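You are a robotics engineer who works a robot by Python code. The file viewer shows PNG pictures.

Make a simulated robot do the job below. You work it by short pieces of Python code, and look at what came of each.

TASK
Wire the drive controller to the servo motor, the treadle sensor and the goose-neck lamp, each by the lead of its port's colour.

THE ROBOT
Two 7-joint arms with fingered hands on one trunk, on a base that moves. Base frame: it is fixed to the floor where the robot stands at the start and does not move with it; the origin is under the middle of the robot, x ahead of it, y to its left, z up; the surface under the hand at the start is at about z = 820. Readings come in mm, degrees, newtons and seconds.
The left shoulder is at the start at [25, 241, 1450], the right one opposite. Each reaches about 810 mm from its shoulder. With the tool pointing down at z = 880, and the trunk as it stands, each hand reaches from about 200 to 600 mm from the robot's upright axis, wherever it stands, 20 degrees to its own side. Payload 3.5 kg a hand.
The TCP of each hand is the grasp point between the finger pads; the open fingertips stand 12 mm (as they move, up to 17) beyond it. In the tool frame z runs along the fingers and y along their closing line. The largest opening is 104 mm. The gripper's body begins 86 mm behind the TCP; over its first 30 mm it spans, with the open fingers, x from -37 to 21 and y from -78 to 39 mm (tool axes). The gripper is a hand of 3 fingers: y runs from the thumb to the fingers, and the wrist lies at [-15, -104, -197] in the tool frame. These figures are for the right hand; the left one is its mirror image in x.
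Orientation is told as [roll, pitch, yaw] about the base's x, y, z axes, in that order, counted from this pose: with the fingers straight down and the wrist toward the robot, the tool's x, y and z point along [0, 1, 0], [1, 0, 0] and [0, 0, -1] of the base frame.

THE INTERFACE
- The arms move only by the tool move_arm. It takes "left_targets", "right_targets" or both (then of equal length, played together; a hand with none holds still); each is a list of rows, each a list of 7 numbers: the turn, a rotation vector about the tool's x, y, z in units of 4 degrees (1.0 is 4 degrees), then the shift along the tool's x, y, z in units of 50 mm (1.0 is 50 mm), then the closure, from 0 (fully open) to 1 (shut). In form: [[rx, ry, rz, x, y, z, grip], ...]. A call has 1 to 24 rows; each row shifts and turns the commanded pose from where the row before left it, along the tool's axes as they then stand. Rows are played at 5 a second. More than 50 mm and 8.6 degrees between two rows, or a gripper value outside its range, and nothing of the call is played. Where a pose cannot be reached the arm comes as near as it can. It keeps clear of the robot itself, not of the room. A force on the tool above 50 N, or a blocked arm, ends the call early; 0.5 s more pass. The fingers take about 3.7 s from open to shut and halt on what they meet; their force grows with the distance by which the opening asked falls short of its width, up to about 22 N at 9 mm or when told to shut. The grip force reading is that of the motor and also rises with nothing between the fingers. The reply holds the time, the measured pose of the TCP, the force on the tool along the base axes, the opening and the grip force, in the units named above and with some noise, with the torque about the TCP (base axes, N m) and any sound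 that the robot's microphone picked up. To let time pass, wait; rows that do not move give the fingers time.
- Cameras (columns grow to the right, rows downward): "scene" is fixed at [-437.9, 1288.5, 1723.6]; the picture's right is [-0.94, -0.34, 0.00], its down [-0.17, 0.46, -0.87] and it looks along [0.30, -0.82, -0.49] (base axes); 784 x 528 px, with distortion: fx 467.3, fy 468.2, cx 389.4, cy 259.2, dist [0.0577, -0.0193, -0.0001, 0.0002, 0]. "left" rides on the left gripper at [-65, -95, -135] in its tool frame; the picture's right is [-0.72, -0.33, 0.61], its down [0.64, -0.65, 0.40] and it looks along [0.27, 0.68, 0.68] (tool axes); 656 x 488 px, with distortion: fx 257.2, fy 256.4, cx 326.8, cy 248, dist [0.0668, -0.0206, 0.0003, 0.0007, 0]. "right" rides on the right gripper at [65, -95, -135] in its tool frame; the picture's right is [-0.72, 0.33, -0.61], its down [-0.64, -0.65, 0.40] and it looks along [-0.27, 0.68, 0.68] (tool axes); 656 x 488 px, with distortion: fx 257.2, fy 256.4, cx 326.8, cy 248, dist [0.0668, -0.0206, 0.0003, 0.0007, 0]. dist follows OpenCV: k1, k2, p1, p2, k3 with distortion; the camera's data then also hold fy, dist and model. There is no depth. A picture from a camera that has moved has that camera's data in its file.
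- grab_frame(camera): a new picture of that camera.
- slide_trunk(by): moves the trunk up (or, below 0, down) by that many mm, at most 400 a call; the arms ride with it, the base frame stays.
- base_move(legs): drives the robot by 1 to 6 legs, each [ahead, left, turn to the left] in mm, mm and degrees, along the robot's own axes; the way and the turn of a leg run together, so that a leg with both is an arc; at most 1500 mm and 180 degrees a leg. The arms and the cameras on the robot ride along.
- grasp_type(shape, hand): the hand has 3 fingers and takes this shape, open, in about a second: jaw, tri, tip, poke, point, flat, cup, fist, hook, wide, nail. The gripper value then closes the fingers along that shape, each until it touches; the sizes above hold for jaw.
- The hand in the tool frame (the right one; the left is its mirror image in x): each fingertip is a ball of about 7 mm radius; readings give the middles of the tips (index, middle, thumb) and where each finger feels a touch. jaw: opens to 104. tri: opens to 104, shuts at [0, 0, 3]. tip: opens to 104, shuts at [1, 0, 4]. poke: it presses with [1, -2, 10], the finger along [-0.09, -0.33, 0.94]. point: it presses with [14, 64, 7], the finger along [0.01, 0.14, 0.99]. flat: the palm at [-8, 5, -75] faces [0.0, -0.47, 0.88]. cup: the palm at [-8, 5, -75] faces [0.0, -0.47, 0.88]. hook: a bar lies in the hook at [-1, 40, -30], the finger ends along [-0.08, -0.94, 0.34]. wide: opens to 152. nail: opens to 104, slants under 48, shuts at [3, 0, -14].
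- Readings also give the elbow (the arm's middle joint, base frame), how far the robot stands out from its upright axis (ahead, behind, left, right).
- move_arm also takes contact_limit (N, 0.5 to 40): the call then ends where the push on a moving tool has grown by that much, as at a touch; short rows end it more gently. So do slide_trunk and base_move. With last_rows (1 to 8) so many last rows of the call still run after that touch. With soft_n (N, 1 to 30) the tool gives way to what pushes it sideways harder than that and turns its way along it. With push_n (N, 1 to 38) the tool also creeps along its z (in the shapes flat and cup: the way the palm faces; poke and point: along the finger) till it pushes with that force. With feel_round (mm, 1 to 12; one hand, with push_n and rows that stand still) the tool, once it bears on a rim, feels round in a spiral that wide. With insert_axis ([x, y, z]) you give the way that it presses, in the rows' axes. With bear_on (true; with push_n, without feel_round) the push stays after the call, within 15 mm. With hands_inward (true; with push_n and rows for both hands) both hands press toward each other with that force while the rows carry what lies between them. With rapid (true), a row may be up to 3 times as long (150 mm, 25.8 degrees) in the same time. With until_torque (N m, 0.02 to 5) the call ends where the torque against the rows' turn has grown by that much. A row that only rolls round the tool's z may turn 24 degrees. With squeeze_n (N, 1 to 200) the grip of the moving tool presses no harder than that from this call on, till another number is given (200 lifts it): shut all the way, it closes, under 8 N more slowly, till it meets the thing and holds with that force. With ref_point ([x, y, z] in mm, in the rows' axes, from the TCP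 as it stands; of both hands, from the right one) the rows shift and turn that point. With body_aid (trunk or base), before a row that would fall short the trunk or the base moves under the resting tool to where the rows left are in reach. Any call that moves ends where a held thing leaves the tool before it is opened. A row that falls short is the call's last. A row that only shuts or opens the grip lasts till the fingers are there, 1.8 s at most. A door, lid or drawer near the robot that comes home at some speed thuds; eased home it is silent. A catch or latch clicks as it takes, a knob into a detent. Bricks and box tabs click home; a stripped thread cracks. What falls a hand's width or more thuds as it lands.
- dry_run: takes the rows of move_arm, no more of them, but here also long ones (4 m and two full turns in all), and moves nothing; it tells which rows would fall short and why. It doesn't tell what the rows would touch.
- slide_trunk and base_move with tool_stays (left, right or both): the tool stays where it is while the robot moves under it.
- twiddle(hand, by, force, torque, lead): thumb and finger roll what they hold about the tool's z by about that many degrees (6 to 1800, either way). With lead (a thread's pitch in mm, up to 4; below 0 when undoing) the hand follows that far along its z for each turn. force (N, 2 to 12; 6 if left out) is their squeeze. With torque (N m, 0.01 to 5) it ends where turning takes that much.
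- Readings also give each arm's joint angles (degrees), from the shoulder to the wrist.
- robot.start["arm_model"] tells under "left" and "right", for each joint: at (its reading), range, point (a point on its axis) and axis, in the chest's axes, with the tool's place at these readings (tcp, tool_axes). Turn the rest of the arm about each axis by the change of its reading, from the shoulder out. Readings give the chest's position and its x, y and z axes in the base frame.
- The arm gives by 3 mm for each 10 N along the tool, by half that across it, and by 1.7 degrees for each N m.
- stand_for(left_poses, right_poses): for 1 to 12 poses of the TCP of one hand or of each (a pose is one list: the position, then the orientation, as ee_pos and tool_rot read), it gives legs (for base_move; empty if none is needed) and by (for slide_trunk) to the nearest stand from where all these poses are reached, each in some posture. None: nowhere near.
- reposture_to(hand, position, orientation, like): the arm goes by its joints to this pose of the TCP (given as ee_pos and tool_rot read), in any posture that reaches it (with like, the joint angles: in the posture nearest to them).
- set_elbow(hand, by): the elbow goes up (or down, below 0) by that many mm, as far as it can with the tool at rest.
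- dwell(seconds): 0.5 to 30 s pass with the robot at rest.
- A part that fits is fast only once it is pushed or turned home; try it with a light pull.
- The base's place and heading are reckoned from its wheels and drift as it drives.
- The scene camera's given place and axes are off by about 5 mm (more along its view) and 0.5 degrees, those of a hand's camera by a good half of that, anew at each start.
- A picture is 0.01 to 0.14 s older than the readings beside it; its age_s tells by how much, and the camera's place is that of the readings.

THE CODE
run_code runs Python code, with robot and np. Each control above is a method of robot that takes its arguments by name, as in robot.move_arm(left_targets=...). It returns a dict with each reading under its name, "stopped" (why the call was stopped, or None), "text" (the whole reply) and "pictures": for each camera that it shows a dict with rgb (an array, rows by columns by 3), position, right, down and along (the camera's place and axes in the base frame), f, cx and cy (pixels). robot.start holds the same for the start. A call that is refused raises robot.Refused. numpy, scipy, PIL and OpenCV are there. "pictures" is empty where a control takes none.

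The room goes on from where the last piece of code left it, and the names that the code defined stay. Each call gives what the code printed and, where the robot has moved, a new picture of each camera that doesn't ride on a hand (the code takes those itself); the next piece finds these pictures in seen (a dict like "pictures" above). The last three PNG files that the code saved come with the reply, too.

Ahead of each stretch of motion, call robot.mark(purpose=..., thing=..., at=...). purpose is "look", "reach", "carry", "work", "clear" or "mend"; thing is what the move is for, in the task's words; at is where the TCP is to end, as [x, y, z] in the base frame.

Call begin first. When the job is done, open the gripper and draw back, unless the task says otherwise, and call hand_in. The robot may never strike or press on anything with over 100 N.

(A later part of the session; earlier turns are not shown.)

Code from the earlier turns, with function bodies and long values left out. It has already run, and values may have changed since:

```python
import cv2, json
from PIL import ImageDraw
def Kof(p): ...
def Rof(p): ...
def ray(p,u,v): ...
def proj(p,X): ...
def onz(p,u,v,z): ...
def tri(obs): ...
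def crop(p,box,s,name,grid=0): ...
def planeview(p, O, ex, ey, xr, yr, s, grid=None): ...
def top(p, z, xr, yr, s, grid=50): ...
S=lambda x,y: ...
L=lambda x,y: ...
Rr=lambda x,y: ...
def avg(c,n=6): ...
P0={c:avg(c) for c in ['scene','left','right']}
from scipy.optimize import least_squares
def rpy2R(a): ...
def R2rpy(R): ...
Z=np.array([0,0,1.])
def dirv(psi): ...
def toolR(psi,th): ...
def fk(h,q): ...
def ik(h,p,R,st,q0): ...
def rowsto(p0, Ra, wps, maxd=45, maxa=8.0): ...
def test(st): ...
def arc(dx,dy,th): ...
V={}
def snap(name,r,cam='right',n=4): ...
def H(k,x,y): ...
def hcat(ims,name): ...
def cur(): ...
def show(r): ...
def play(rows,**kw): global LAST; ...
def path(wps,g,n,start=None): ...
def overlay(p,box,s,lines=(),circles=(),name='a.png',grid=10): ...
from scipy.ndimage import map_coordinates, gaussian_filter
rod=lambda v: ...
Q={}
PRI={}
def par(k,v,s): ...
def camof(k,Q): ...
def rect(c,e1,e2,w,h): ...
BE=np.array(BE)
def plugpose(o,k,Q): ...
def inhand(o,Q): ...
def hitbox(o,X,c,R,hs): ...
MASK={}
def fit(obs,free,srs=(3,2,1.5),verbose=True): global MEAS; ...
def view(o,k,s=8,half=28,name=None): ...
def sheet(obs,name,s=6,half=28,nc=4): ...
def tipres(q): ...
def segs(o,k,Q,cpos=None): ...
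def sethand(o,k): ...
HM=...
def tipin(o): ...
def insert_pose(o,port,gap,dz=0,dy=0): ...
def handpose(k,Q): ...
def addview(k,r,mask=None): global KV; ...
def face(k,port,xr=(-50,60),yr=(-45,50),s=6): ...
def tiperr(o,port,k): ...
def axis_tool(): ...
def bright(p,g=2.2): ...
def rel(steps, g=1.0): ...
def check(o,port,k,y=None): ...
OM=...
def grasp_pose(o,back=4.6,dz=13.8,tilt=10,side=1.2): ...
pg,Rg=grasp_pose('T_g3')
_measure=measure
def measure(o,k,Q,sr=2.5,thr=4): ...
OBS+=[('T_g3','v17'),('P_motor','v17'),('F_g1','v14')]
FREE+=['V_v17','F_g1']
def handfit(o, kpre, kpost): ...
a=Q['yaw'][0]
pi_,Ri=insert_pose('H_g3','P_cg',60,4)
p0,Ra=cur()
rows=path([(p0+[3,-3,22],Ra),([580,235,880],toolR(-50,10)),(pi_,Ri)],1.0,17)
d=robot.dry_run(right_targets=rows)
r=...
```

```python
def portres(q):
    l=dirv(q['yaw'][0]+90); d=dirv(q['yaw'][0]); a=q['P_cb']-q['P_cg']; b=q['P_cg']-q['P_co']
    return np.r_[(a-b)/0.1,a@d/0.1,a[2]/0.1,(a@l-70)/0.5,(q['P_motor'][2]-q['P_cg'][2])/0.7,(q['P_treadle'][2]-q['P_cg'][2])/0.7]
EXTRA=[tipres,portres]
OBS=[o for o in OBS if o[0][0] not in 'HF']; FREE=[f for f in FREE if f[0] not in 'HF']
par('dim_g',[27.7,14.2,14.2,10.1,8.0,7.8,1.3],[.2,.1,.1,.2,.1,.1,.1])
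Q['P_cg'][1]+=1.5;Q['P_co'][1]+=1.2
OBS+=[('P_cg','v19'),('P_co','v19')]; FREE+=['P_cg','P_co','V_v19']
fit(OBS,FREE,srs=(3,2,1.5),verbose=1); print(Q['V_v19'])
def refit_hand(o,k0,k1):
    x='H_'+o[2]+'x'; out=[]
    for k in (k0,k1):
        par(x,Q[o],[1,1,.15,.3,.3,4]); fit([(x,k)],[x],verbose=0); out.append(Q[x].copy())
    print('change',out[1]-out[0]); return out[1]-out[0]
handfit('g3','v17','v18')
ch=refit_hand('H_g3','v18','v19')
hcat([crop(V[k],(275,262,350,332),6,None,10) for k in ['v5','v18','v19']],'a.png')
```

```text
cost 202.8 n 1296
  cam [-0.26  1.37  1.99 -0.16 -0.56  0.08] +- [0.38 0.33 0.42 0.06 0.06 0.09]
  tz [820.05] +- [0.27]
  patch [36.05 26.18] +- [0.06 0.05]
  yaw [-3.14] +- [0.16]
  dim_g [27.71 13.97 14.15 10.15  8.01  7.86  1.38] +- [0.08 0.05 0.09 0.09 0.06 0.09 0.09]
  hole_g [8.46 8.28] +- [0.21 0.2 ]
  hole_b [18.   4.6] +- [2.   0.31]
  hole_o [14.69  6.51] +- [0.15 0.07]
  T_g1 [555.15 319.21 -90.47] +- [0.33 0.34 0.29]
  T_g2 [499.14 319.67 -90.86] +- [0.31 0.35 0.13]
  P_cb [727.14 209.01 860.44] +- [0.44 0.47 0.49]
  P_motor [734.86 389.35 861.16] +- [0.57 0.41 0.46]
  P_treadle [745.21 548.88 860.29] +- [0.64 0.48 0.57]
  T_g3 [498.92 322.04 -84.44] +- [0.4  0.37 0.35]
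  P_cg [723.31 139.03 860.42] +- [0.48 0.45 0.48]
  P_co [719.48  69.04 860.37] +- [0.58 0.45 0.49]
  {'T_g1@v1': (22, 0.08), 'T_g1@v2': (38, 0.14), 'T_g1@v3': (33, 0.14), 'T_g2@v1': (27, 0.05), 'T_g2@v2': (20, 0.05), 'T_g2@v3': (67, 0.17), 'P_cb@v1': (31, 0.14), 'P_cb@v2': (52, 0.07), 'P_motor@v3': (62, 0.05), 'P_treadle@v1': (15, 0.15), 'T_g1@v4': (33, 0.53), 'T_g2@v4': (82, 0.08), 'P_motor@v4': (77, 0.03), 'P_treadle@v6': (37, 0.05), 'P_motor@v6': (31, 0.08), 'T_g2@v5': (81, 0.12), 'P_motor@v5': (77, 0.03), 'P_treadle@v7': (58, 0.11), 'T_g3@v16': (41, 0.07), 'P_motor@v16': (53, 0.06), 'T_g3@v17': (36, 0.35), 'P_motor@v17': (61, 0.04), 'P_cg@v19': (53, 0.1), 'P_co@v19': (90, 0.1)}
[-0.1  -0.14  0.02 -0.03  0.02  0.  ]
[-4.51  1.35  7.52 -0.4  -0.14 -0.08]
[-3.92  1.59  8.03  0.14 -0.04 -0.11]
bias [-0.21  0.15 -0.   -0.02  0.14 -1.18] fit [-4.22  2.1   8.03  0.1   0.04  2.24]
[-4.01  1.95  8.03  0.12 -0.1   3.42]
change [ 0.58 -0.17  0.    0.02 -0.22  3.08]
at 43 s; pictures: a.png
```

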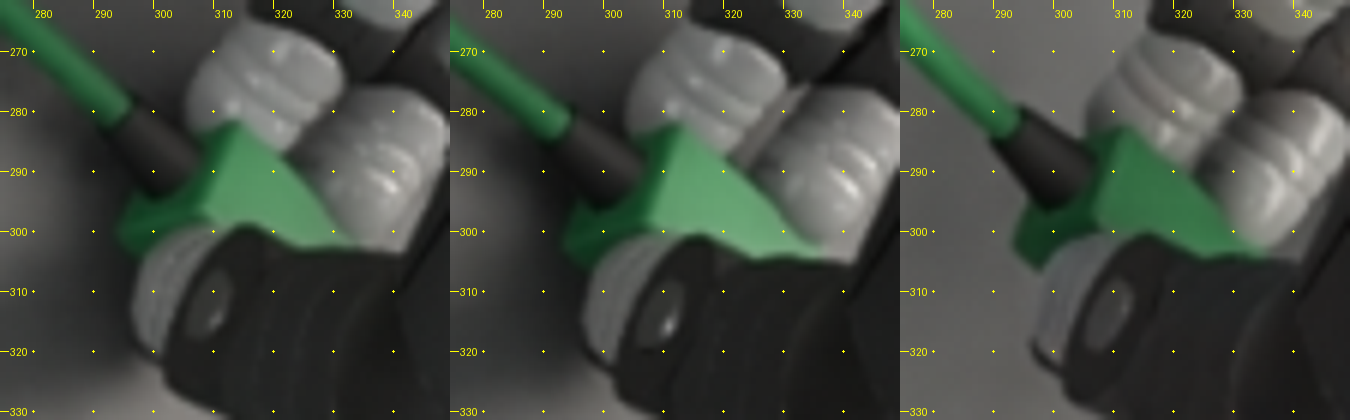

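```python
CH={'g':np.array([-.5,1,-.5]),'b':np.array([-.7,-.3,1]),'o':np.array([1,-.2,-.8])}
par('boot',[4.3,2.9,11],[1,1,2])
def silsegs(c,R,d,boot,cpos):
    cl=(cpos-c)@R; hs=d[:3]/2; rho=d[6]
    s=BE[:,:2]*(hs-rho); v=cl-s[:,0]; a=(v*BE[:,2]).sum(1); b=(v*BE[:,3]).sum(1); h=np.hypot(a,b)
    sil=(a>rho)^(b>rho)
    n1=np.where(a>b,-b/h,b/h); n2=np.where(a>b,a/h,-a/h)
    s=s+rho*(n1[:,None]*BE[:,2]+n2[:,None]*BE[:,3])[:,None]
    n=np.cross([1,0,0],cl); n/=np.linalg.norm(n); e=np.array([1.,0,0])
    bs=[[-e*hs[0]+sg*n*boot[0],-e*(hs[0]+11)+sg*n*boot[1]] for sg in (1,-1)]
    return np.concatenate([s,bs])@R.T+c,np.r_[sil,True,True]
def silmeasure(o,k,sr):
    p=camof(k,Q); c,R=plugpose(o,k,Q); S_,vis=silsegs(c,R,Q['dim_'+o[2]],Q['boot'],p['position'])
    rgb=V[k]['rgb'].astype(float); C=gaussian_filter(rgb@CH[o[2]],.5); Lm=gaussian_filter(rgb.mean(2),.5)
    d=Q['dim_'+o[2]]; ax=proj(p,c+np.linspace(-d[0]/2-11,-d[0]/2,12)[:,None]*R[:,0]); sc=257/np.linalg.norm(c-p['position'])
    M=[]; ts=np.arange(-sr-.5,sr+.51,.125); uc=proj(p,c)
    for i,(a,b) in enumerate(S_):
        if not vis[i]: continue
        ua,ub=proj(p,np.array([a,b])); Ln=np.linalg.norm(ub-ua); tg=(ub-ua)/Ln; nn=np.array([-tg[1],tg[0]])
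        if nn@((ua+ub)/2-(uc if i<12 else ax[6]))<0: nn=-nn
        for f in (np.linspace(.06,.94,max(2,int(Ln/1.7))) if i<12 else np.linspace(.45,.88,4)):
            u=proj(p,a+(b-a)*f)
            if not(5<u[0]<650 and 5<u[1]<482): continue
            if any(cv2.pointPolygonTest(np.array(pl,np.float32),(float(u[0]),float(u[1])),True)>-2.5 for pl in MASK.get(k,[])): continue
            if i<12 and np.linalg.norm(ax-u,axis=1).min()<4.2*sc+2: continue
            pts=u+ts[:,None,None]*nn+np.array([-.7,0,.7])[None,:,None]*tg
            pr=map_coordinates(-C if i<12 else Lm,[pts[...,1],pts[...,0]],order=1).mean(1)
            g=pr[8:]-pr[:-8]; tt=ts[4:-4]
            if g.max()<3: continue
            w=np.clip(g-.4*g.max(),0,None); t0=(w*tt).sum()/w.sum()
            M.append((i,f,*(u+t0*nn),*nn,min(1,g.max()/10)))
    return np.array(M)
def silfit(obs,free,srs=(4,3,2.5,2.5),verbose=True):
    global SM
    for sr in srs:
        SM={ok:silmeasure(*ok,sr) for ok in obs}
        idx=np.cumsum([0]+[len(Q[k]) for k in free])
        def unp(x):
            q=dict(Q); q.update({k:x[idx[i]:idx[i+1]].copy() for i,k in enumerate(free)}); return q
        def res(x):
            q=unp(x); out=[]
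            for (o,k),M in SM.items():
                p=camof(k,q); s=silsegs(*plugpose(o,k,q),q['dim_'+o[2]],q['boot'],p['position'])[0][M[:,0].astype(int)]
                e=((proj(p,s[:,0]+(s[:,1]-s[:,0])*M[:,1:2])-M[:,2:4])*M[:,4:6]).sum(1)*M[:,6]/.35
                out.append(np.sign(e)*np.sqrt(4*np.log1p(e*e/4)))
            return np.concatenate(out+[(q[k]-PRI[k][0])/PRI[k][1] for k in free])
        s=least_squares(res,np.concatenate([Q[k] for k in free])); Q.update(unp(s.x))
    if verbose:
        sd=np.sqrt(np.diag(np.linalg.inv(s.jac.T@s.jac))); print('cost',round(s.cost,1),len(s.fun),[(k,Q[k],sd[idx[i]:idx[i+1]]) for i,k in enumerate(free)])
def silview(o,k,s=8,box=(280,268,345,328)):
    p=camof(k,Q); S_,vis=silsegs(*plugpose(o,k,Q),Q['dim_'+o[2]],Q['boot'],p['position'])
    im=overlay(bright(p,1.4),box,s,lines=S_[vis],name=None); d=ImageDraw.Draw(im)
    for m in silmeasure(o,k,2.5):
        x,y=(m[2:4]-box[:2]+.5)*s; d.ellipse([x-2,y-2,x+2,y+2],fill='cyan')
    return im
par('dim_g',Q['dim_g'],[.5,.3,.3,.01,.01,.01,.01])
for o in ['T_g1','T_g2','T_g3']: par(o,Q[o],[.2,.2,.2])
silfit([('T_g1','v3'),('T_g1','v4'),('T_g2','v3'),('T_g2','v4'),('T_g3','v16'),('T_g3','v17')],['dim_g','boot','T_g1','T_g2','T_g3'])
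ims=[]
for o,k,kr in [('g1','v4','v4'),('g1','v5','v5'),('g1','v7','v5'),('g1','v8','v5'),('g3','v17','v17'),('g3','v18','v18'),('g3','v19','v18')]:
    sethand(o,kr); par('H_'+o,Q['H_'+o],[1,2,.3,.5,.7,5]); silfit([('H_'+o,k)],['H_'+o]); ims.append(silview('H_'+o,k,6))
hcat(ims[:4],'a.png');hcat(ims[4:],'b.png')
```

```text
cost 55.5 359 [('dim_g', array([27.42, 14.76, 14.43, 10.15,  8.01,  7.86,  1.38]), array([0.09, 0.05, 0.09, 0.01, 0.01, 0.01, 0.01])), ('boot', array([ 4.62,  2.87, 11.  ]), array([0.19, 0.08, 2.  ])), ('T_g1', array([555.34, 319.29, -90.41]), array([0.05, 0.09, 0.15])), ('T_g2', array([499.09, 319.84, -90.5 ]), array([0.03, 0.06, 0.1 ])), ('T_g3', array([499.05, 322.09, -84.12]), array([0.05, 0.08, 0.15]))]
[-4.35  1.2   7.53 -0.01  0.1   0.38]
cost 2.6 46 [('H_g1', array([-4.25,  1.2 ,  7.52,  0.01,  0.2 ,  0.25]), array([0.16, 0.21, 0.27, 0.48, 0.62, 0.59]))]
[-4.48  1.11  8.01  0.13 -0.4   0.4 ]
cost 10.8 32 [('H_g1', array([-4.71,  1.85,  7.97,  0.13, -0.33, -1.75]), array([0.17, 0.25, 0.29, 0.49, 0.69, 0.88]))]
[-4.48  1.11  8.01  0.13 -0.4   0.4 ]
cost 9.0 35 [('H_g1', array([-4.55,  1.75,  8.09,  0.03, -0.36, -0.47]), array([0.17, 0.25, 0.29, 0.5 , 0.69, 0.68]))]
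[-4.48  1.11  8.01  0.13 -0.4   0.4 ]
cost 7.3 35 [('H_g1', array([-4.59,  1.68,  8.07,  0.06, -0.36, -0.63]), array([0.17, 0.25, 0.29, 0.49, 0.68, 0.68]))]
[-4.49  1.48  7.38 -0.4  -0.14  0.23]
cost 2.9 43 [('H_g3', array([-4.57,  1.44,  7.47, -0.32, -0.03,  0.37]), array([0.17, 0.22, 0.28, 0.49, 0.68, 0.67]))]
[-3.91  1.72  7.89  0.14 -0.04  0.21]
cost 10.6 30 [('H_g3', array([-4.18,  1.7 ,  7.89,  0.15, -0.05,  3.35]), array([0.18, 0.25, 0.29, 0.49, 0.69, 0.98]))]
[-3.91  1.72  7.89  0.14 -0.04  0.21]
cost 11.2 34 [('H_g3', array([-4.26,  1.01,  7.99,  0.09,  0.  ,  1.93]), array([0.18, 0.25, 0.29, 0.49, 0.69, 0.66]))]
at 43 s; pictures: a.png, b.png
```

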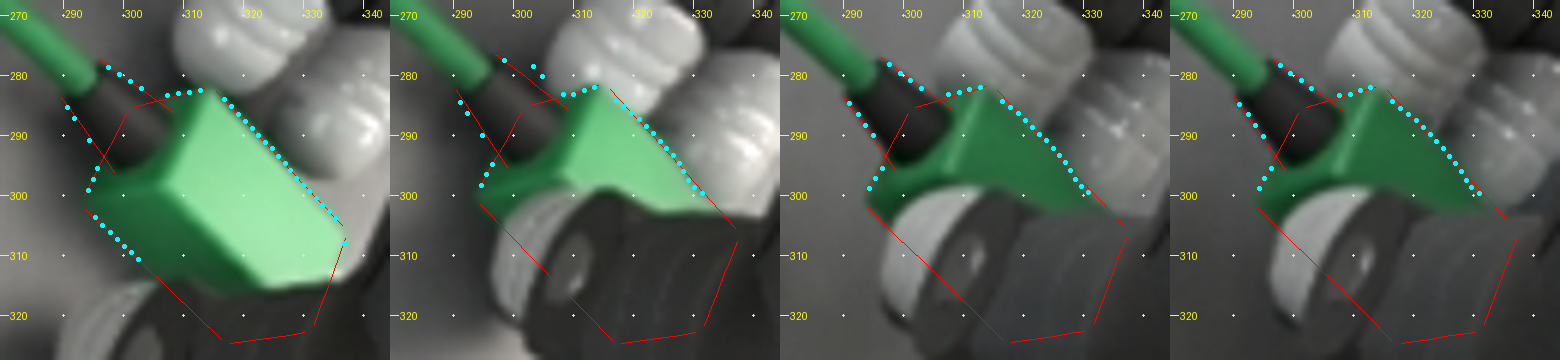

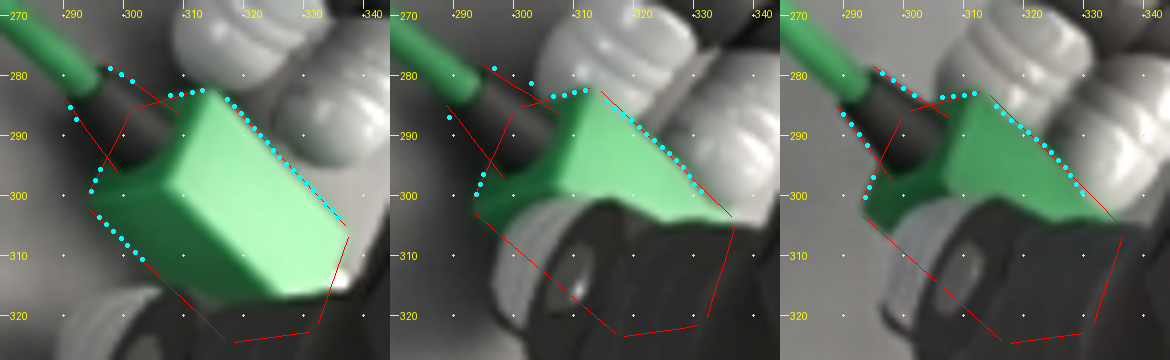

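```python
Q['H_g1']=np.array([-4.55,2.0,8.05,0,-.36,-.3])
for k in ['v8','v9','v10','v11','v12','v13']:
    fit([('P_treadle',k)],['V_'+k],srs=(2.5,1.5),verbose=0); print(k,tiperr('H_g1','P_treadle',k))
par('F_g1',np.r_[Q['P_treadle']-14.3*dirv(Q['yaw'][0]),0,0,Q['yaw'][0]],[2,.3,2,1,1,1]); MASK['v14']=[[(284,340),(289,323),(300,319),(338,320),(340,380)]]
silfit([('F_g1','v14')],['F_g1']); print(rod([0,0,Q['yaw'][0]]).T@(Q['F_g1'][:3]-Q['P_treadle']))
par('H_g3',[-4.2,1.3,7.95,0.1,0,2.2],[1,1,.3,.5,.7,3])
pi_,Ri=insert_pose('H_g3','P_cg',3.5); print(pi_,R2rpy(Ri))
r=play(path([(pi_,Ri)],1.0,6,start=handpose('v19',Q))); addview('v20',r,HM)
fit([('P_cg','v20'),('P_co','v20')],['V_v20'],srs=(2.5,1.5),verbose=2); print(tiperr('H_g3','P_cg','v20'))
hcat([face('v20','P_cg'),silview('H_g3','v20')],'b.png')
```

```text
v8 (array([-1.71,  0.2 , -0.24]), array([ 0.6 , -0.44, -0.36]))
v9 (array([ 1.1 , -0.05,  1.12]), array([ 0.43, -0.87, -0.2 ]))
v10 (array([ 6.92,  2.78, -0.54]), array([ 0.29, -0.07, -0.36]))
v11 (array([11.81,  1.85, -0.12]), array([ 0.27,  0.25, -0.17]))
v12 (array([10.93,  0.96, -0.28]), array([ 0.31,  0.03, -0.48]))
v13 (array([ 8.63, -0.66, -0.27]), array([ 0.15, -0.3 , -0.59]))
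cost 6.2 53 [('F_g1', array([731.78, 549.56, 859.31,  -0.62,  -0.63,  -2.26]), array([0.25, 0.26, 0.35, 0.91, 0.79, 0.62]))]
[-13.44  -0.06  -0.98]
[690.38 139.76 867.52] [-10.     0.1   84.66]
t 44.4 stop None pos [690.2, 139.5, 867.5] rot [-10.4, 0.2, 84.3] F [0.9, -0.1, -0.4] T [0.03, 0.01, 0.04] open 15.9 ff 21.3
     right_fingertips: [[6.2, 12.6, 2.6], [-11.6, 14.4, 2.7], [0.7, -10.2, 0.3]]
     right_touch: [[3.9, 8.4, 4.1], [-11.5, 10.0, 2.7], [1.1, -6.1, 1.0]]
     right_joint angles: [-39.4, 69.3, 20.3, 96.6, 103.8, -38.9, -71.3]
     right_elbow: [440.6, -92.7, 1180.5]
     right joints allow a turn about the tool's z of: [20.0, -150.0]
     robot x, y, heading: [118.3, 318.9, 38.4]
     chest position: [138.8, 338.1, 1270.1]
cost 32.2 n 164
  V_v20 [-0.14  0.02  0.07 -0.01  0.05  0.02] +- [0.13 0.05 0.14 0.05 0.05 0.05]
  {'P_cg@v20': (14, 0.05), 'P_co@v20': (132, 0.12)}
(array([-2.92, -0.12,  0.35]), array([-0.16, -0.38, -0.35]))
at 44 s; pictures: scene, b.png
```

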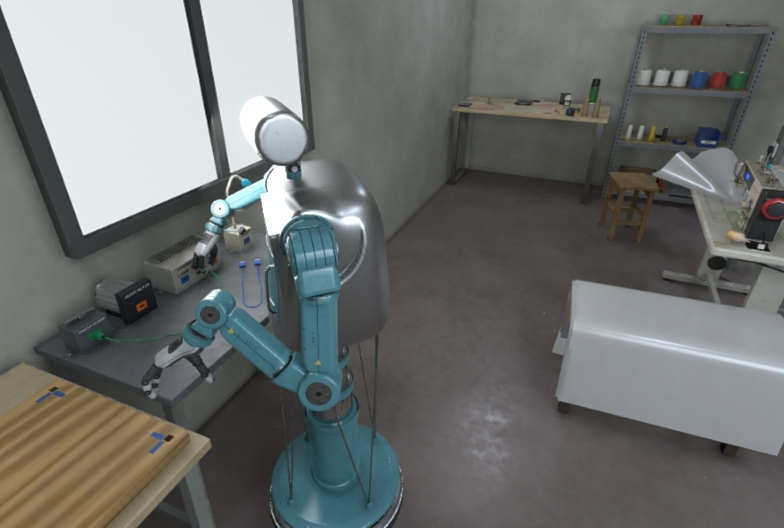

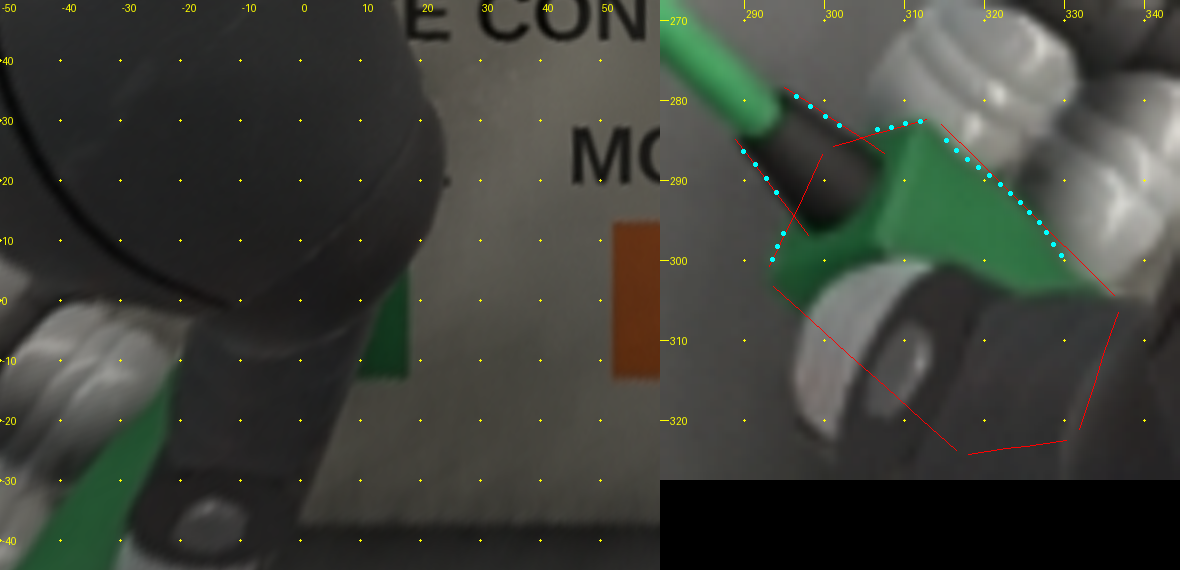

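```python
def slide_in(o,port,k,dz=-.6,dy=0,lim=6,deep=7):
    g0=-tiperr(o,port,k)[0][0]
    w=[(*insert_pose(o,port,g,dz,dy),1.0) for g in [g0-.7]+list(np.arange(min(g0-2,1.5),-deep-.1,-1.5))]
    return play(rowsto(*handpose(k,Q),w),contact_limit=lim)
def check(o,port,k,others=()):
    fit([(port,k)]+[(x,k) for x in others],['V_'+k],srs=(2.5,1.5),verbose=0); print('rigid',tiperr(o,port,k))
    x='H_'+o[2]+'x'; par(x,Q[o],[2,2,.3,.5,1,5]); silfit([(x,k)],[x],verbose=False); print('seen',Q[x],tiperr(x,port,k))
    hcat([face(k,port),silview(x,k)],'b.png')
robot.mark(purpose='work',thing='green plug into the drive controller',at=[float(x) for x in insert_pose('H_g3','P_cg',-10)[0]])
r=slide_in('H_g3','P_cg','v20',-.6,.1); addview('v21',r,HM); check('H_g3','P_cg','v21',['P_co'])
```

```text
t 46.2 stop None pos [698.1, 140.2, 864.9] rot [-9.5, 0.1, 85.4] F [-5.4, 2.0, 1.5] T [0.01, 0.02, 0.02] open 16.0 ff 21.8
     right_fingertips: [[6.2, 12.6, 2.6], [-11.6, 14.4, 2.7], [0.7, -10.2, 0.3]]
     right_touch: [[5.7, 8.8, 2.9], [-11.3, 9.0, 2.8], [2.2, -5.9, 1.1]]
     right_joint angles: [-34.6, 70.0, 16.5, 93.3, 106.6, -41.0, -74.3]
     right_elbow: [451.1, -88.5, 1177.7]
     right joints allow a turn about the tool's z of: [20.0, -150.0]
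     robot x, y, heading: [118.3, 319.0, 38.4]
     chest position: [138.2, 338.4, 1270.3]
rigid (array([ 3.98,  1.14, -1.05]), array([0.08, 0.5 , 0.67]))
seen [-3.23  1.19  8.09 -0.   -0.12  1.27] (array([ 3.05,  0.66, -1.3 ]), array([-0.03,  0.39, -0.26]))
at 46 s; pictures: scene, b.png
```

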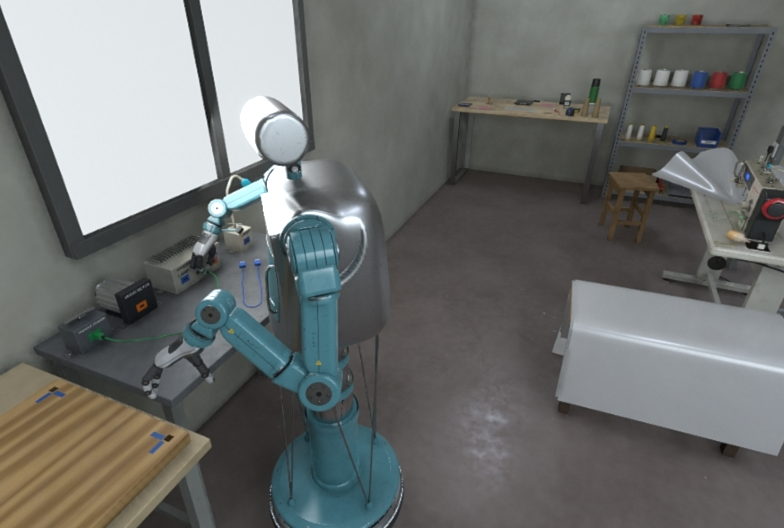

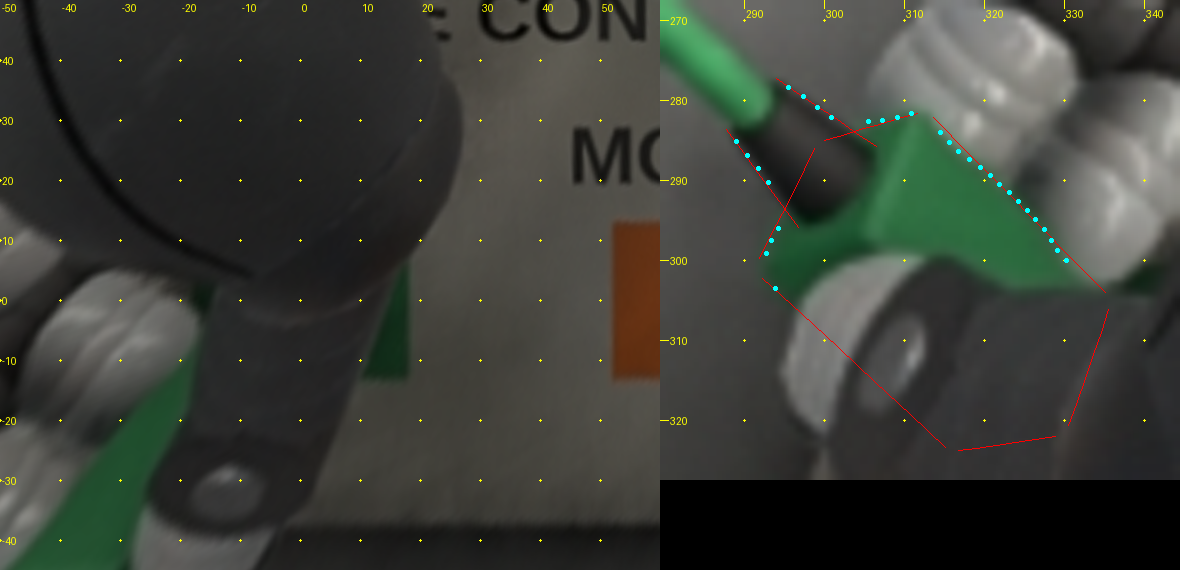

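```python
r=play(rel([(x,.3,.4) for x in (1.5,3,4.5,6,7.5,9,10.5,12)]),contact_limit=16); addview('v22',r,HM); check('H_g3','P_cg','v22',['P_co'])
```

```text
t 48.2 stop None pos [705.3, 139.5, 867.5] rot [-9.2, 0.1, 85.4] F [-13.7, 2.0, 2.2] T [-0.01, 0.01, 0.07] open 16.3 ff 21.5
     right_fingertips: [[6.2, 12.6, 2.6], [-11.4, 14.3, 1.8], [2.3, -11.0, 0.4]]
     right_touch: [[6.3, 8.6, 2.6], [-11.6, 8.9, 1.4], [2.5, -5.7, 0.9]]
     right_joint angles: [-30.1, 70.7, 12.9, 90.6, 107.9, -42.3, -75.4]
     right_elbow: [457.1, -83.5, 1177.1]
     right joints allow a turn about the tool's z of: [20.0, -140.0]
     robot x, y, heading: [118.3, 318.9, 38.4]
     chest position: [137.8, 338.0, 1270.1]
     heard: snap
rigid (array([11.73,  1.77, -1.02]), array([0.01, 0.88, 0.73]))
seen [-2.32  1.17  8.1   0.06 -0.04  0.01] (array([ 9.89,  0.78, -1.45]), array([-0.05,  0.83, -1.45]))
at 48 s; pictures: scene, b.png
```

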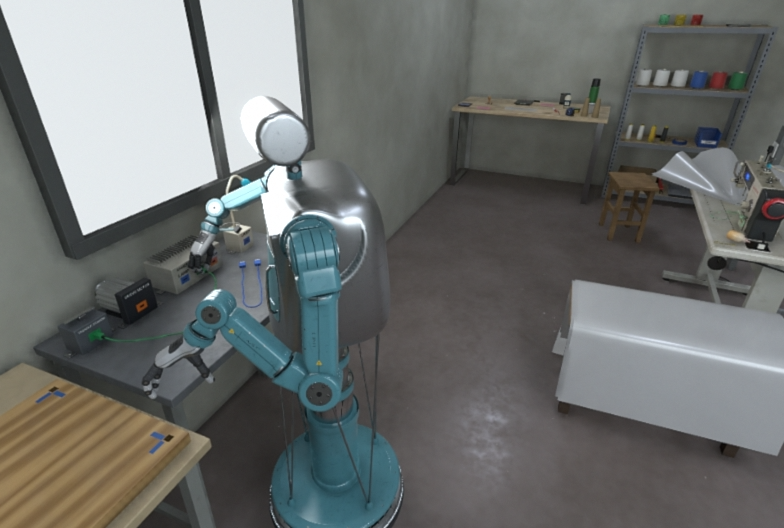

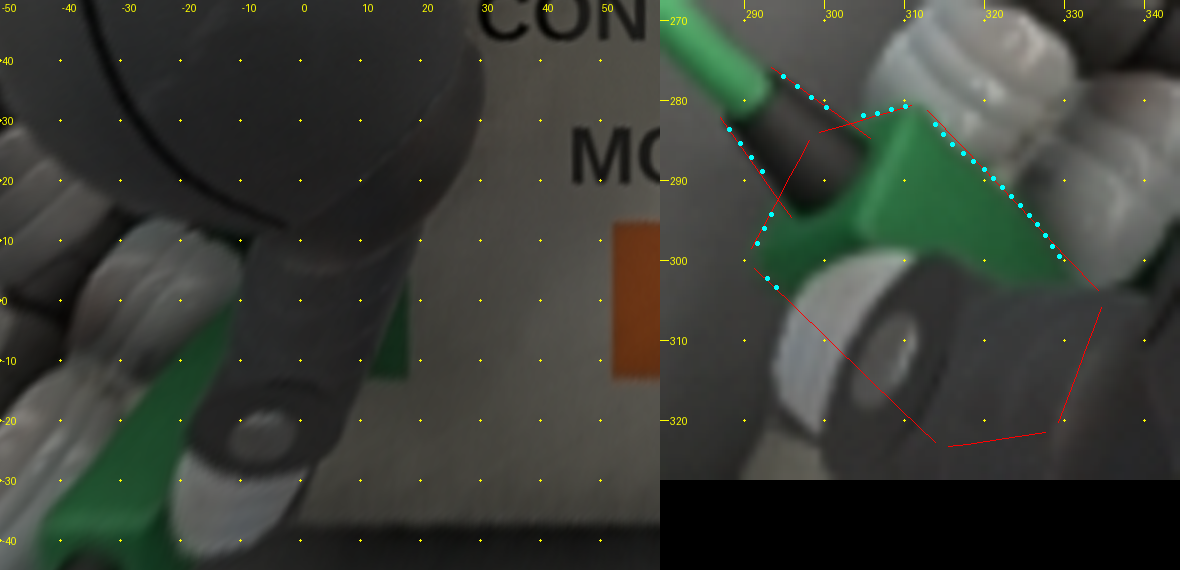

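```python
r=play(rel([(x,0,0) for x in (-3,-6,-8.5,-10.3,-11.3)])+[[0,0,0,0,0,0,1.0]]*2); addview('v23',r,HM); check('H_g3','P_cg','v23',['P_co'])
```

```text
t 49.6 stop None pos [703.4, 139.6, 866.2] rot [-10.0, 0.0, 84.9] F [4.2, -0.5, -0.4] T [0.03, -0.03, -0.04] open 14.7 ff 22.2
     right_mean force: [3.74, -0.91, -0.07]
     right_fingertips: [[5.3, 11.8, 3.1], [-11.0, 14.1, 1.7], [-0.6, -10.5, 1.6]]
     right_touch: [[5.4, 8.0, 3.6], [-10.7, 8.7, 2.7], [-1.3, -6.0, 1.5]]
     right_joint angles: [-34.2, 69.9, 16.5, 93.1, 106.1, -40.7, -74.0]
     right_elbow: [450.9, -86.3, 1177.3]
     right joints allow a turn about the tool's z of: [20.0, -140.0]
     robot x, y, heading: [118.4, 318.9, 38.4]
     chest position: [139.6, 337.3, 1270.8]
rigid (array([ 9.01,  0.56, -0.23]), array([ 0.09, -0.06,  0.25]))
seen [-5.1   0.47  8.03  0.14  0.19  2.33] (array([ 9.89, -0.24, -0.23]), array([0.13, 0.13, 0.39]))
at 50 s; pictures: scene, b.png
```

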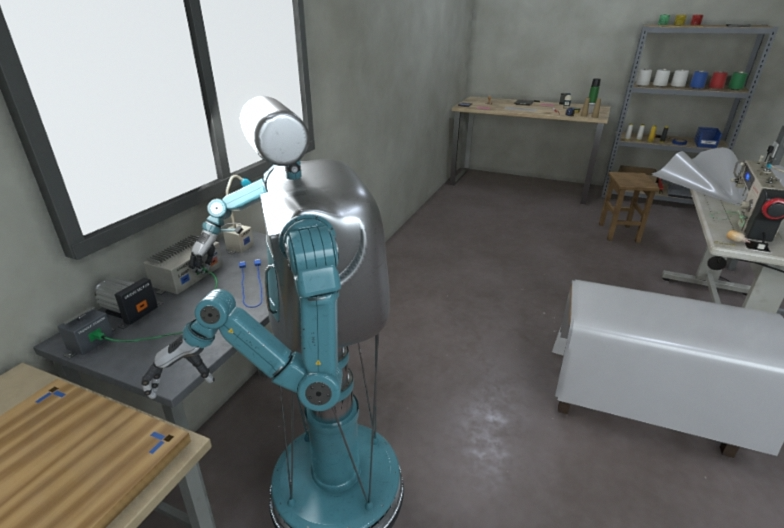

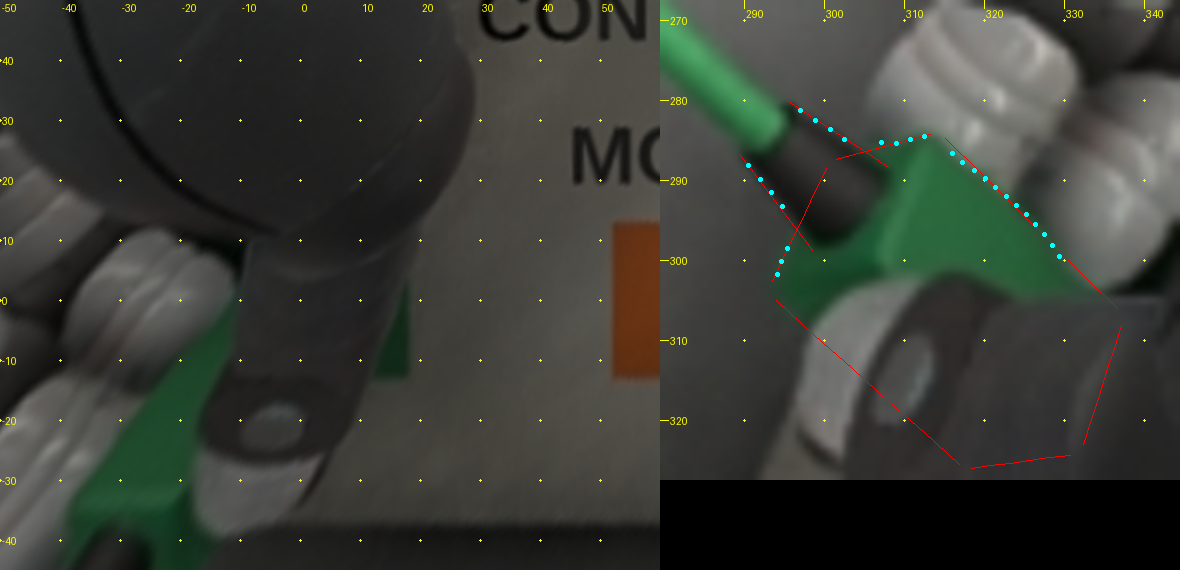

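```python
robot.mark(purpose='clear',thing='green plug in the drive controller',at=[690,139,895])
r=play(rel([(2.5,0,0)])+[[0,0,0,0,0,0,0.62]]); addview('v24',r,OM)
V['v0']=P0['right']; par('V_v0',np.zeros(6),[3,3,.5,.06,.06,.4])
par('P_lamp',[706,-118,860.5],[5,5,.7])
par('dim_b',[28,24,12,9,17.5,4.3,1.3],[2,2,1.5,2,1,.3,.1]); par('dim_o',[28,21,12.5,9,14.3,6.1,1.3],[2,2,1.5,2,1,.3,.1])
fit([(o,'v0') for o in ['P_cb','P_cg','P_co','P_motor']],['V_v0'],srs=(3,2,1.5),verbose=2)
c0=camof('v0',Q)
for o,(x,y),a in [('b1',(424,433),-52),('b2',(424,479),-52),('o1',(530,541),-47),('o2',(538,590),-47)]:
    X=onz(c0,x/2-.5,y/2-.5,829); par('T_'+o,[X[0],X[1],a],[6,6,8])
ob=[('T_'+o,'v0') for o in ['b1','b2','o1','o2']]+[('P_lamp','v0')]
fit(ob,['T_b1','T_b2','T_o1','T_o2','P_lamp','dim_b','dim_o'],srs=(3,2,1.5))
ob+=[('T_b1','v3'),('T_b2','v3'),('T_o1','v3'),('T_b1','v16'),('T_b2','v16'),('T_o1','v16')]
fit(ob,['T_b1','T_b2','T_o1','T_o2','P_lamp','dim_b','dim_o'],srs=(3,2,1.5))
sheet(ob,'a.png',s=8,half=20); crop(V['v24'],(0,0,656,488),2,'b.png',50)
```

```text
t 51.2 stop None pos [703.7, 139.7, 866.2] rot [-10.0, 0.0, 85.1] F [-0.5, 0.2, 0.1] T [0.03, 0.0, -0.01] open 38.2 ff 0.1
     right_fingertips: [[6.1, 25.6, 3.6], [-10.4, 26.3, 3.9], [0.2, -28.4, 2.8]]
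     right_joint angles: [-33.5, 70.0, 16.0, 92.6, 106.4, -41.1, -74.3]
     right_elbow: [447.8, -88.1, 1178.3]
     right joints allow a turn about the tool's z of: [20.0, -140.0]
     robot x, y, heading: [118.3, 318.9, 38.4]
     chest position: [139.1, 337.5, 1270.8]
cost 32.6 n 129
  V_v0 [ 1.75 -0.22  0.77  0.12 -0.07  0.66] +- [0.75 0.55 0.44 0.05 0.06 0.05]
  {'P_cb@v0': (30, 0.24), 'P_cg@v0': (23, 0.11), 'P_co@v0': (22, 0.14), 'P_motor@v0': (36, 0.18)}
cost 8.6 n 117
  T_b1 [644.36   5.7  -52.27] +- [0.88 0.33 1.67]
  T_b2 [599.98 -28.66 -52.58] +- [0.77 0.27 1.42]
  T_o1 [ 620.57 -154.63  -50.16] +- [0.98 0.42 2.89]
  T_o2 [ 577.77 -191.06  -50.43] +- [0.86 0.47 2.44]
  P_lamp [ 710.82 -120.76  860.51] +- [0.66 0.38 0.69]
  dim_b [27.93 22.77 12.2  10.23 17.56  4.29  1.3 ] +- [0.43 0.35 1.23 0.51 0.61 0.3  0.1 ]
  dim_o [28.82 21.3  12.33  9.89 14.3   6.11  1.3 ] +- [0.52 0.39 1.43 0.74 1.   0.3  0.1 ]
  {'T_b1@v0': (15, 0.06), 'T_b2@v0': (18, 0.05), 'T_o1@v0': (11, 0.06), 'T_o2@v0': (12, 0.03), 'P_lamp@v0': (20, 0.1)}
cost 75.9 n 243
  T_b1 [643.95   5.75 -53.02] +- [0.19 0.25 0.79]
  T_b2 [599.36 -28.64 -52.7 ] +- [0.15 0.25 0.69]
  T_o1 [ 617.78 -154.85  -51.43] +- [0.19 0.44 0.92]
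  T_o2 [ 576.44 -190.49  -50.57] +- [0.31 0.32 1.7 ]
  P_lamp [ 710.83 -120.76  860.51] +- [0.66 0.38 0.69]
  dim_b [28.88 23.06 12.36 10.08 17.52  4.36  1.3 ] +- [0.29 0.19 0.11 0.44 0.64 0.3  0.1 ]
  dim_o [29.23 20.82 14.64 10.34 14.35  6.11  1.3 ] +- [0.44 0.27 0.18 0.65 0.91 0.3  0.1 ]
  {'T_b1@v0': (17, 0.09), 'T_b2@v0': (19, 0.09), 'T_o1@v0': (11, 0.46), 'T_o2@v0': (14, 0.05), 'P_lamp@v0': (20, 0.1), 'T_b1@v3': (19, 0.11), 'T_b2@v3': (26, 0.16), 'T_o1@v3': (22, 0.23), 'T_b1@v16': (16, 0.3), 'T_b2@v16': (20, 0.39), 'T_o1@v16': (18, 0.4)}
at 51 s; pictures: scene, a.png, b.png
```

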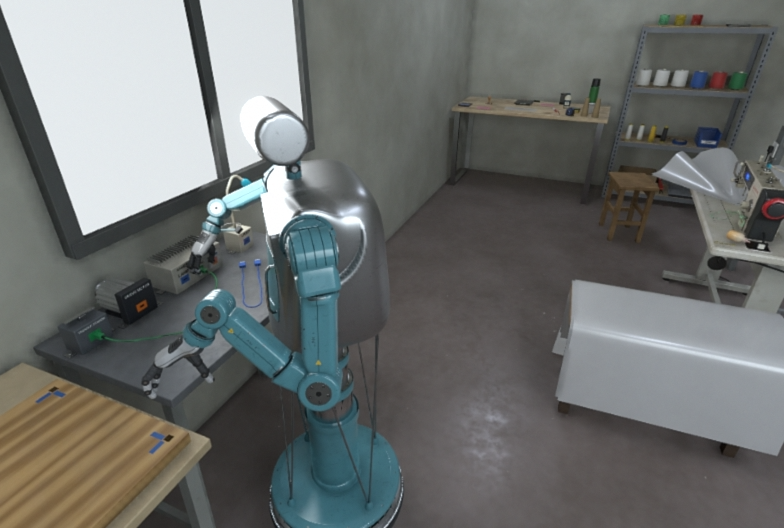

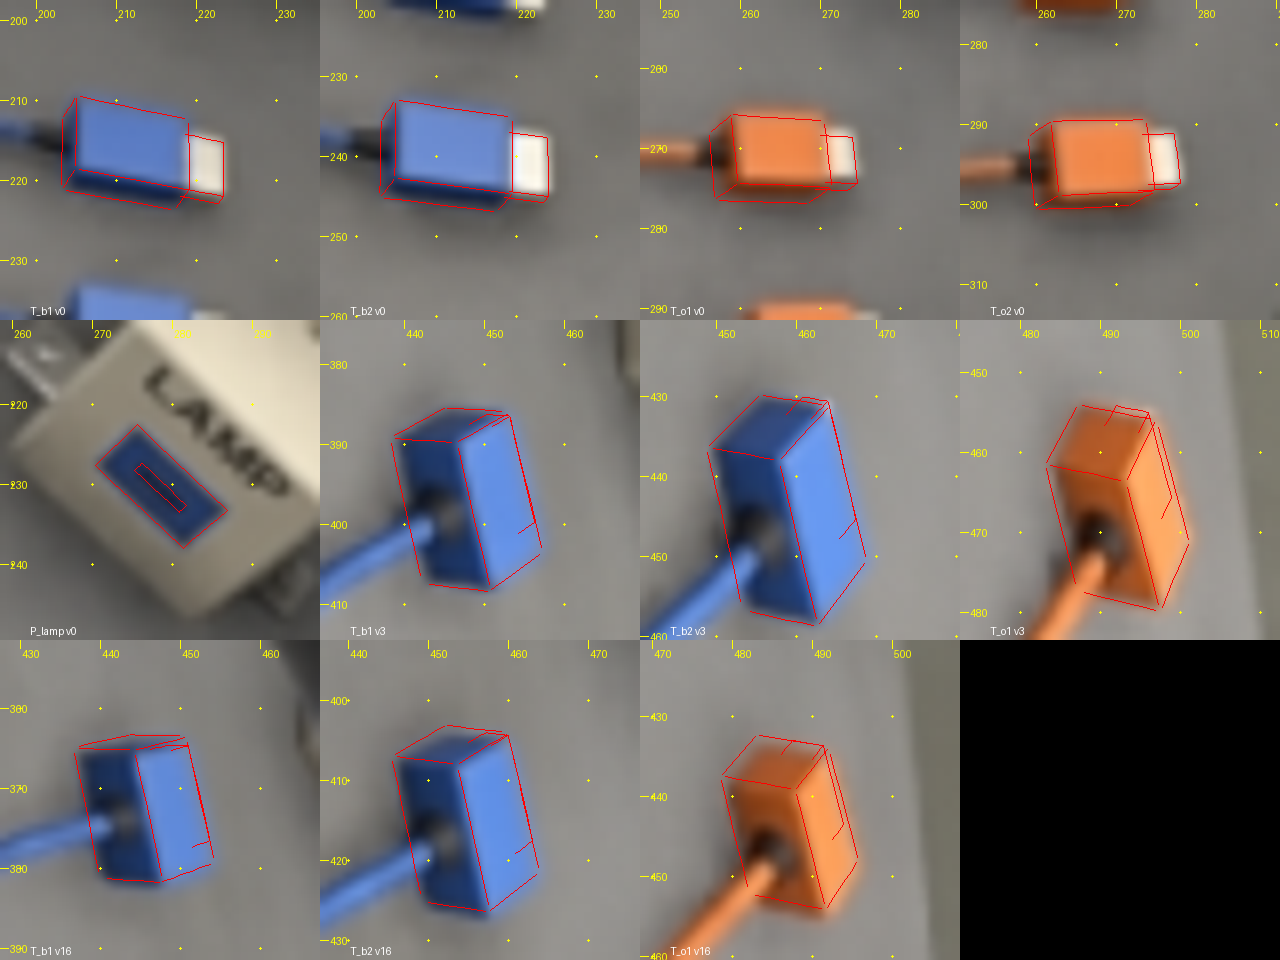

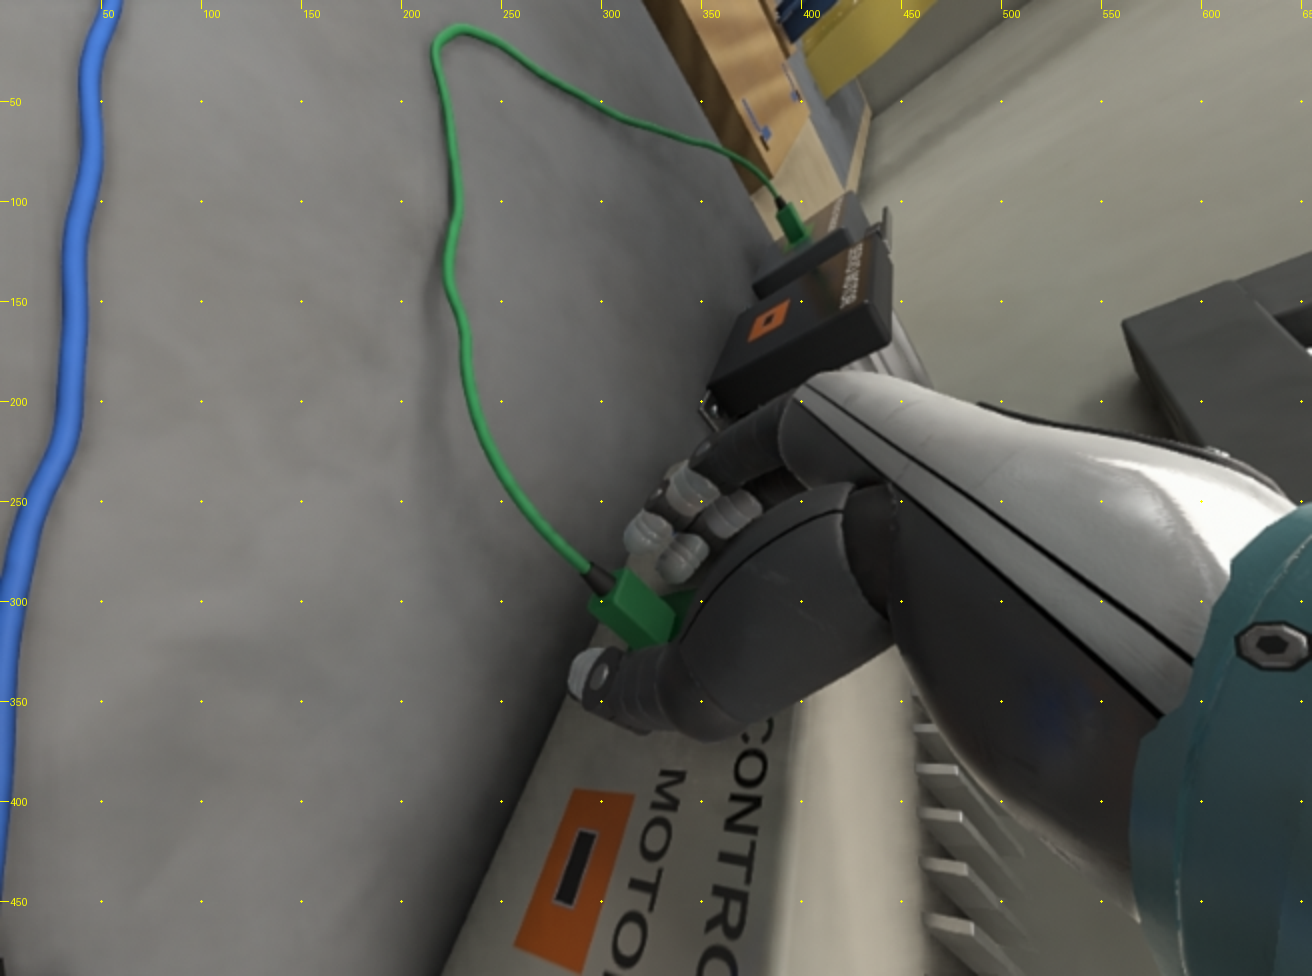

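```python
def grasp_pose(o,back=4.6,dz=13.8,tilt=10,side=1.2,roll=0):
    v=Q[o]; d=dirv(v[2]); return np.array([v[0],v[1],Q['tz'][0]+dz])-back*d-side*dirv(v[2]+90),rod(d*roll)@toolR(v[2],tilt)
pg,Rg=grasp_pose('T_b1',dz=12.3,tilt=8,roll=3)
robot.mark(purpose='reach',thing='blue lead, first plug',at=[float(x) for x in pg])
p0,Ra=cur()
rows=path([(p0+[-12,0,28],Ra),([655,60,900],toolR(-35,9)),(pg+[-3,3,50],Rg)],0.62,12)
d=robot.dry_run(right_targets=rows); print(d['text'],len(rows))
if 'every row' in d['text']:
    r=play(rows); addview('v25',r,OM); crop(V['v25'],(0,0,656,488),2,'a.png',50)
    sheet([('T_b1','v25'),('T_b2','v25')],'b.png',s=8,half=42)
```

```text
every row is in reach
right fingertips at the last pose, as now bent (base frame): [[654.0, 32.0, 880.0], [664.0, 18.0, 882.0], [615.0, -5.0, 879.0]] 12
t 54.0 stop None pos [637.8, 14.1, 882.3] rot [-7.8, -2.8, 37.1] F [-0.2, -0.4, 0.9] T [0.0, 0.0, -0.02] open 38.8 ff 0.0
     right_fingertips: [[6.1, 26.6, 3.7], [-10.4, 26.3, 3.9], [0.2, -28.4, 2.8]]
     right_joint angles: [-49.2, 31.3, 50.3, 112.8, 66.3, -47.2, -29.9]
     right_elbow: [268.2, -93.8, 1109.1]
     right joints allow a turn about the tool's z of: [300.0, -350.0]
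     robot x, y, heading: [118.3, 318.9, 38.4]
     chest position: [139.2, 337.5, 1270.4]
at 54 s; pictures: scene, a.png, b.png
```

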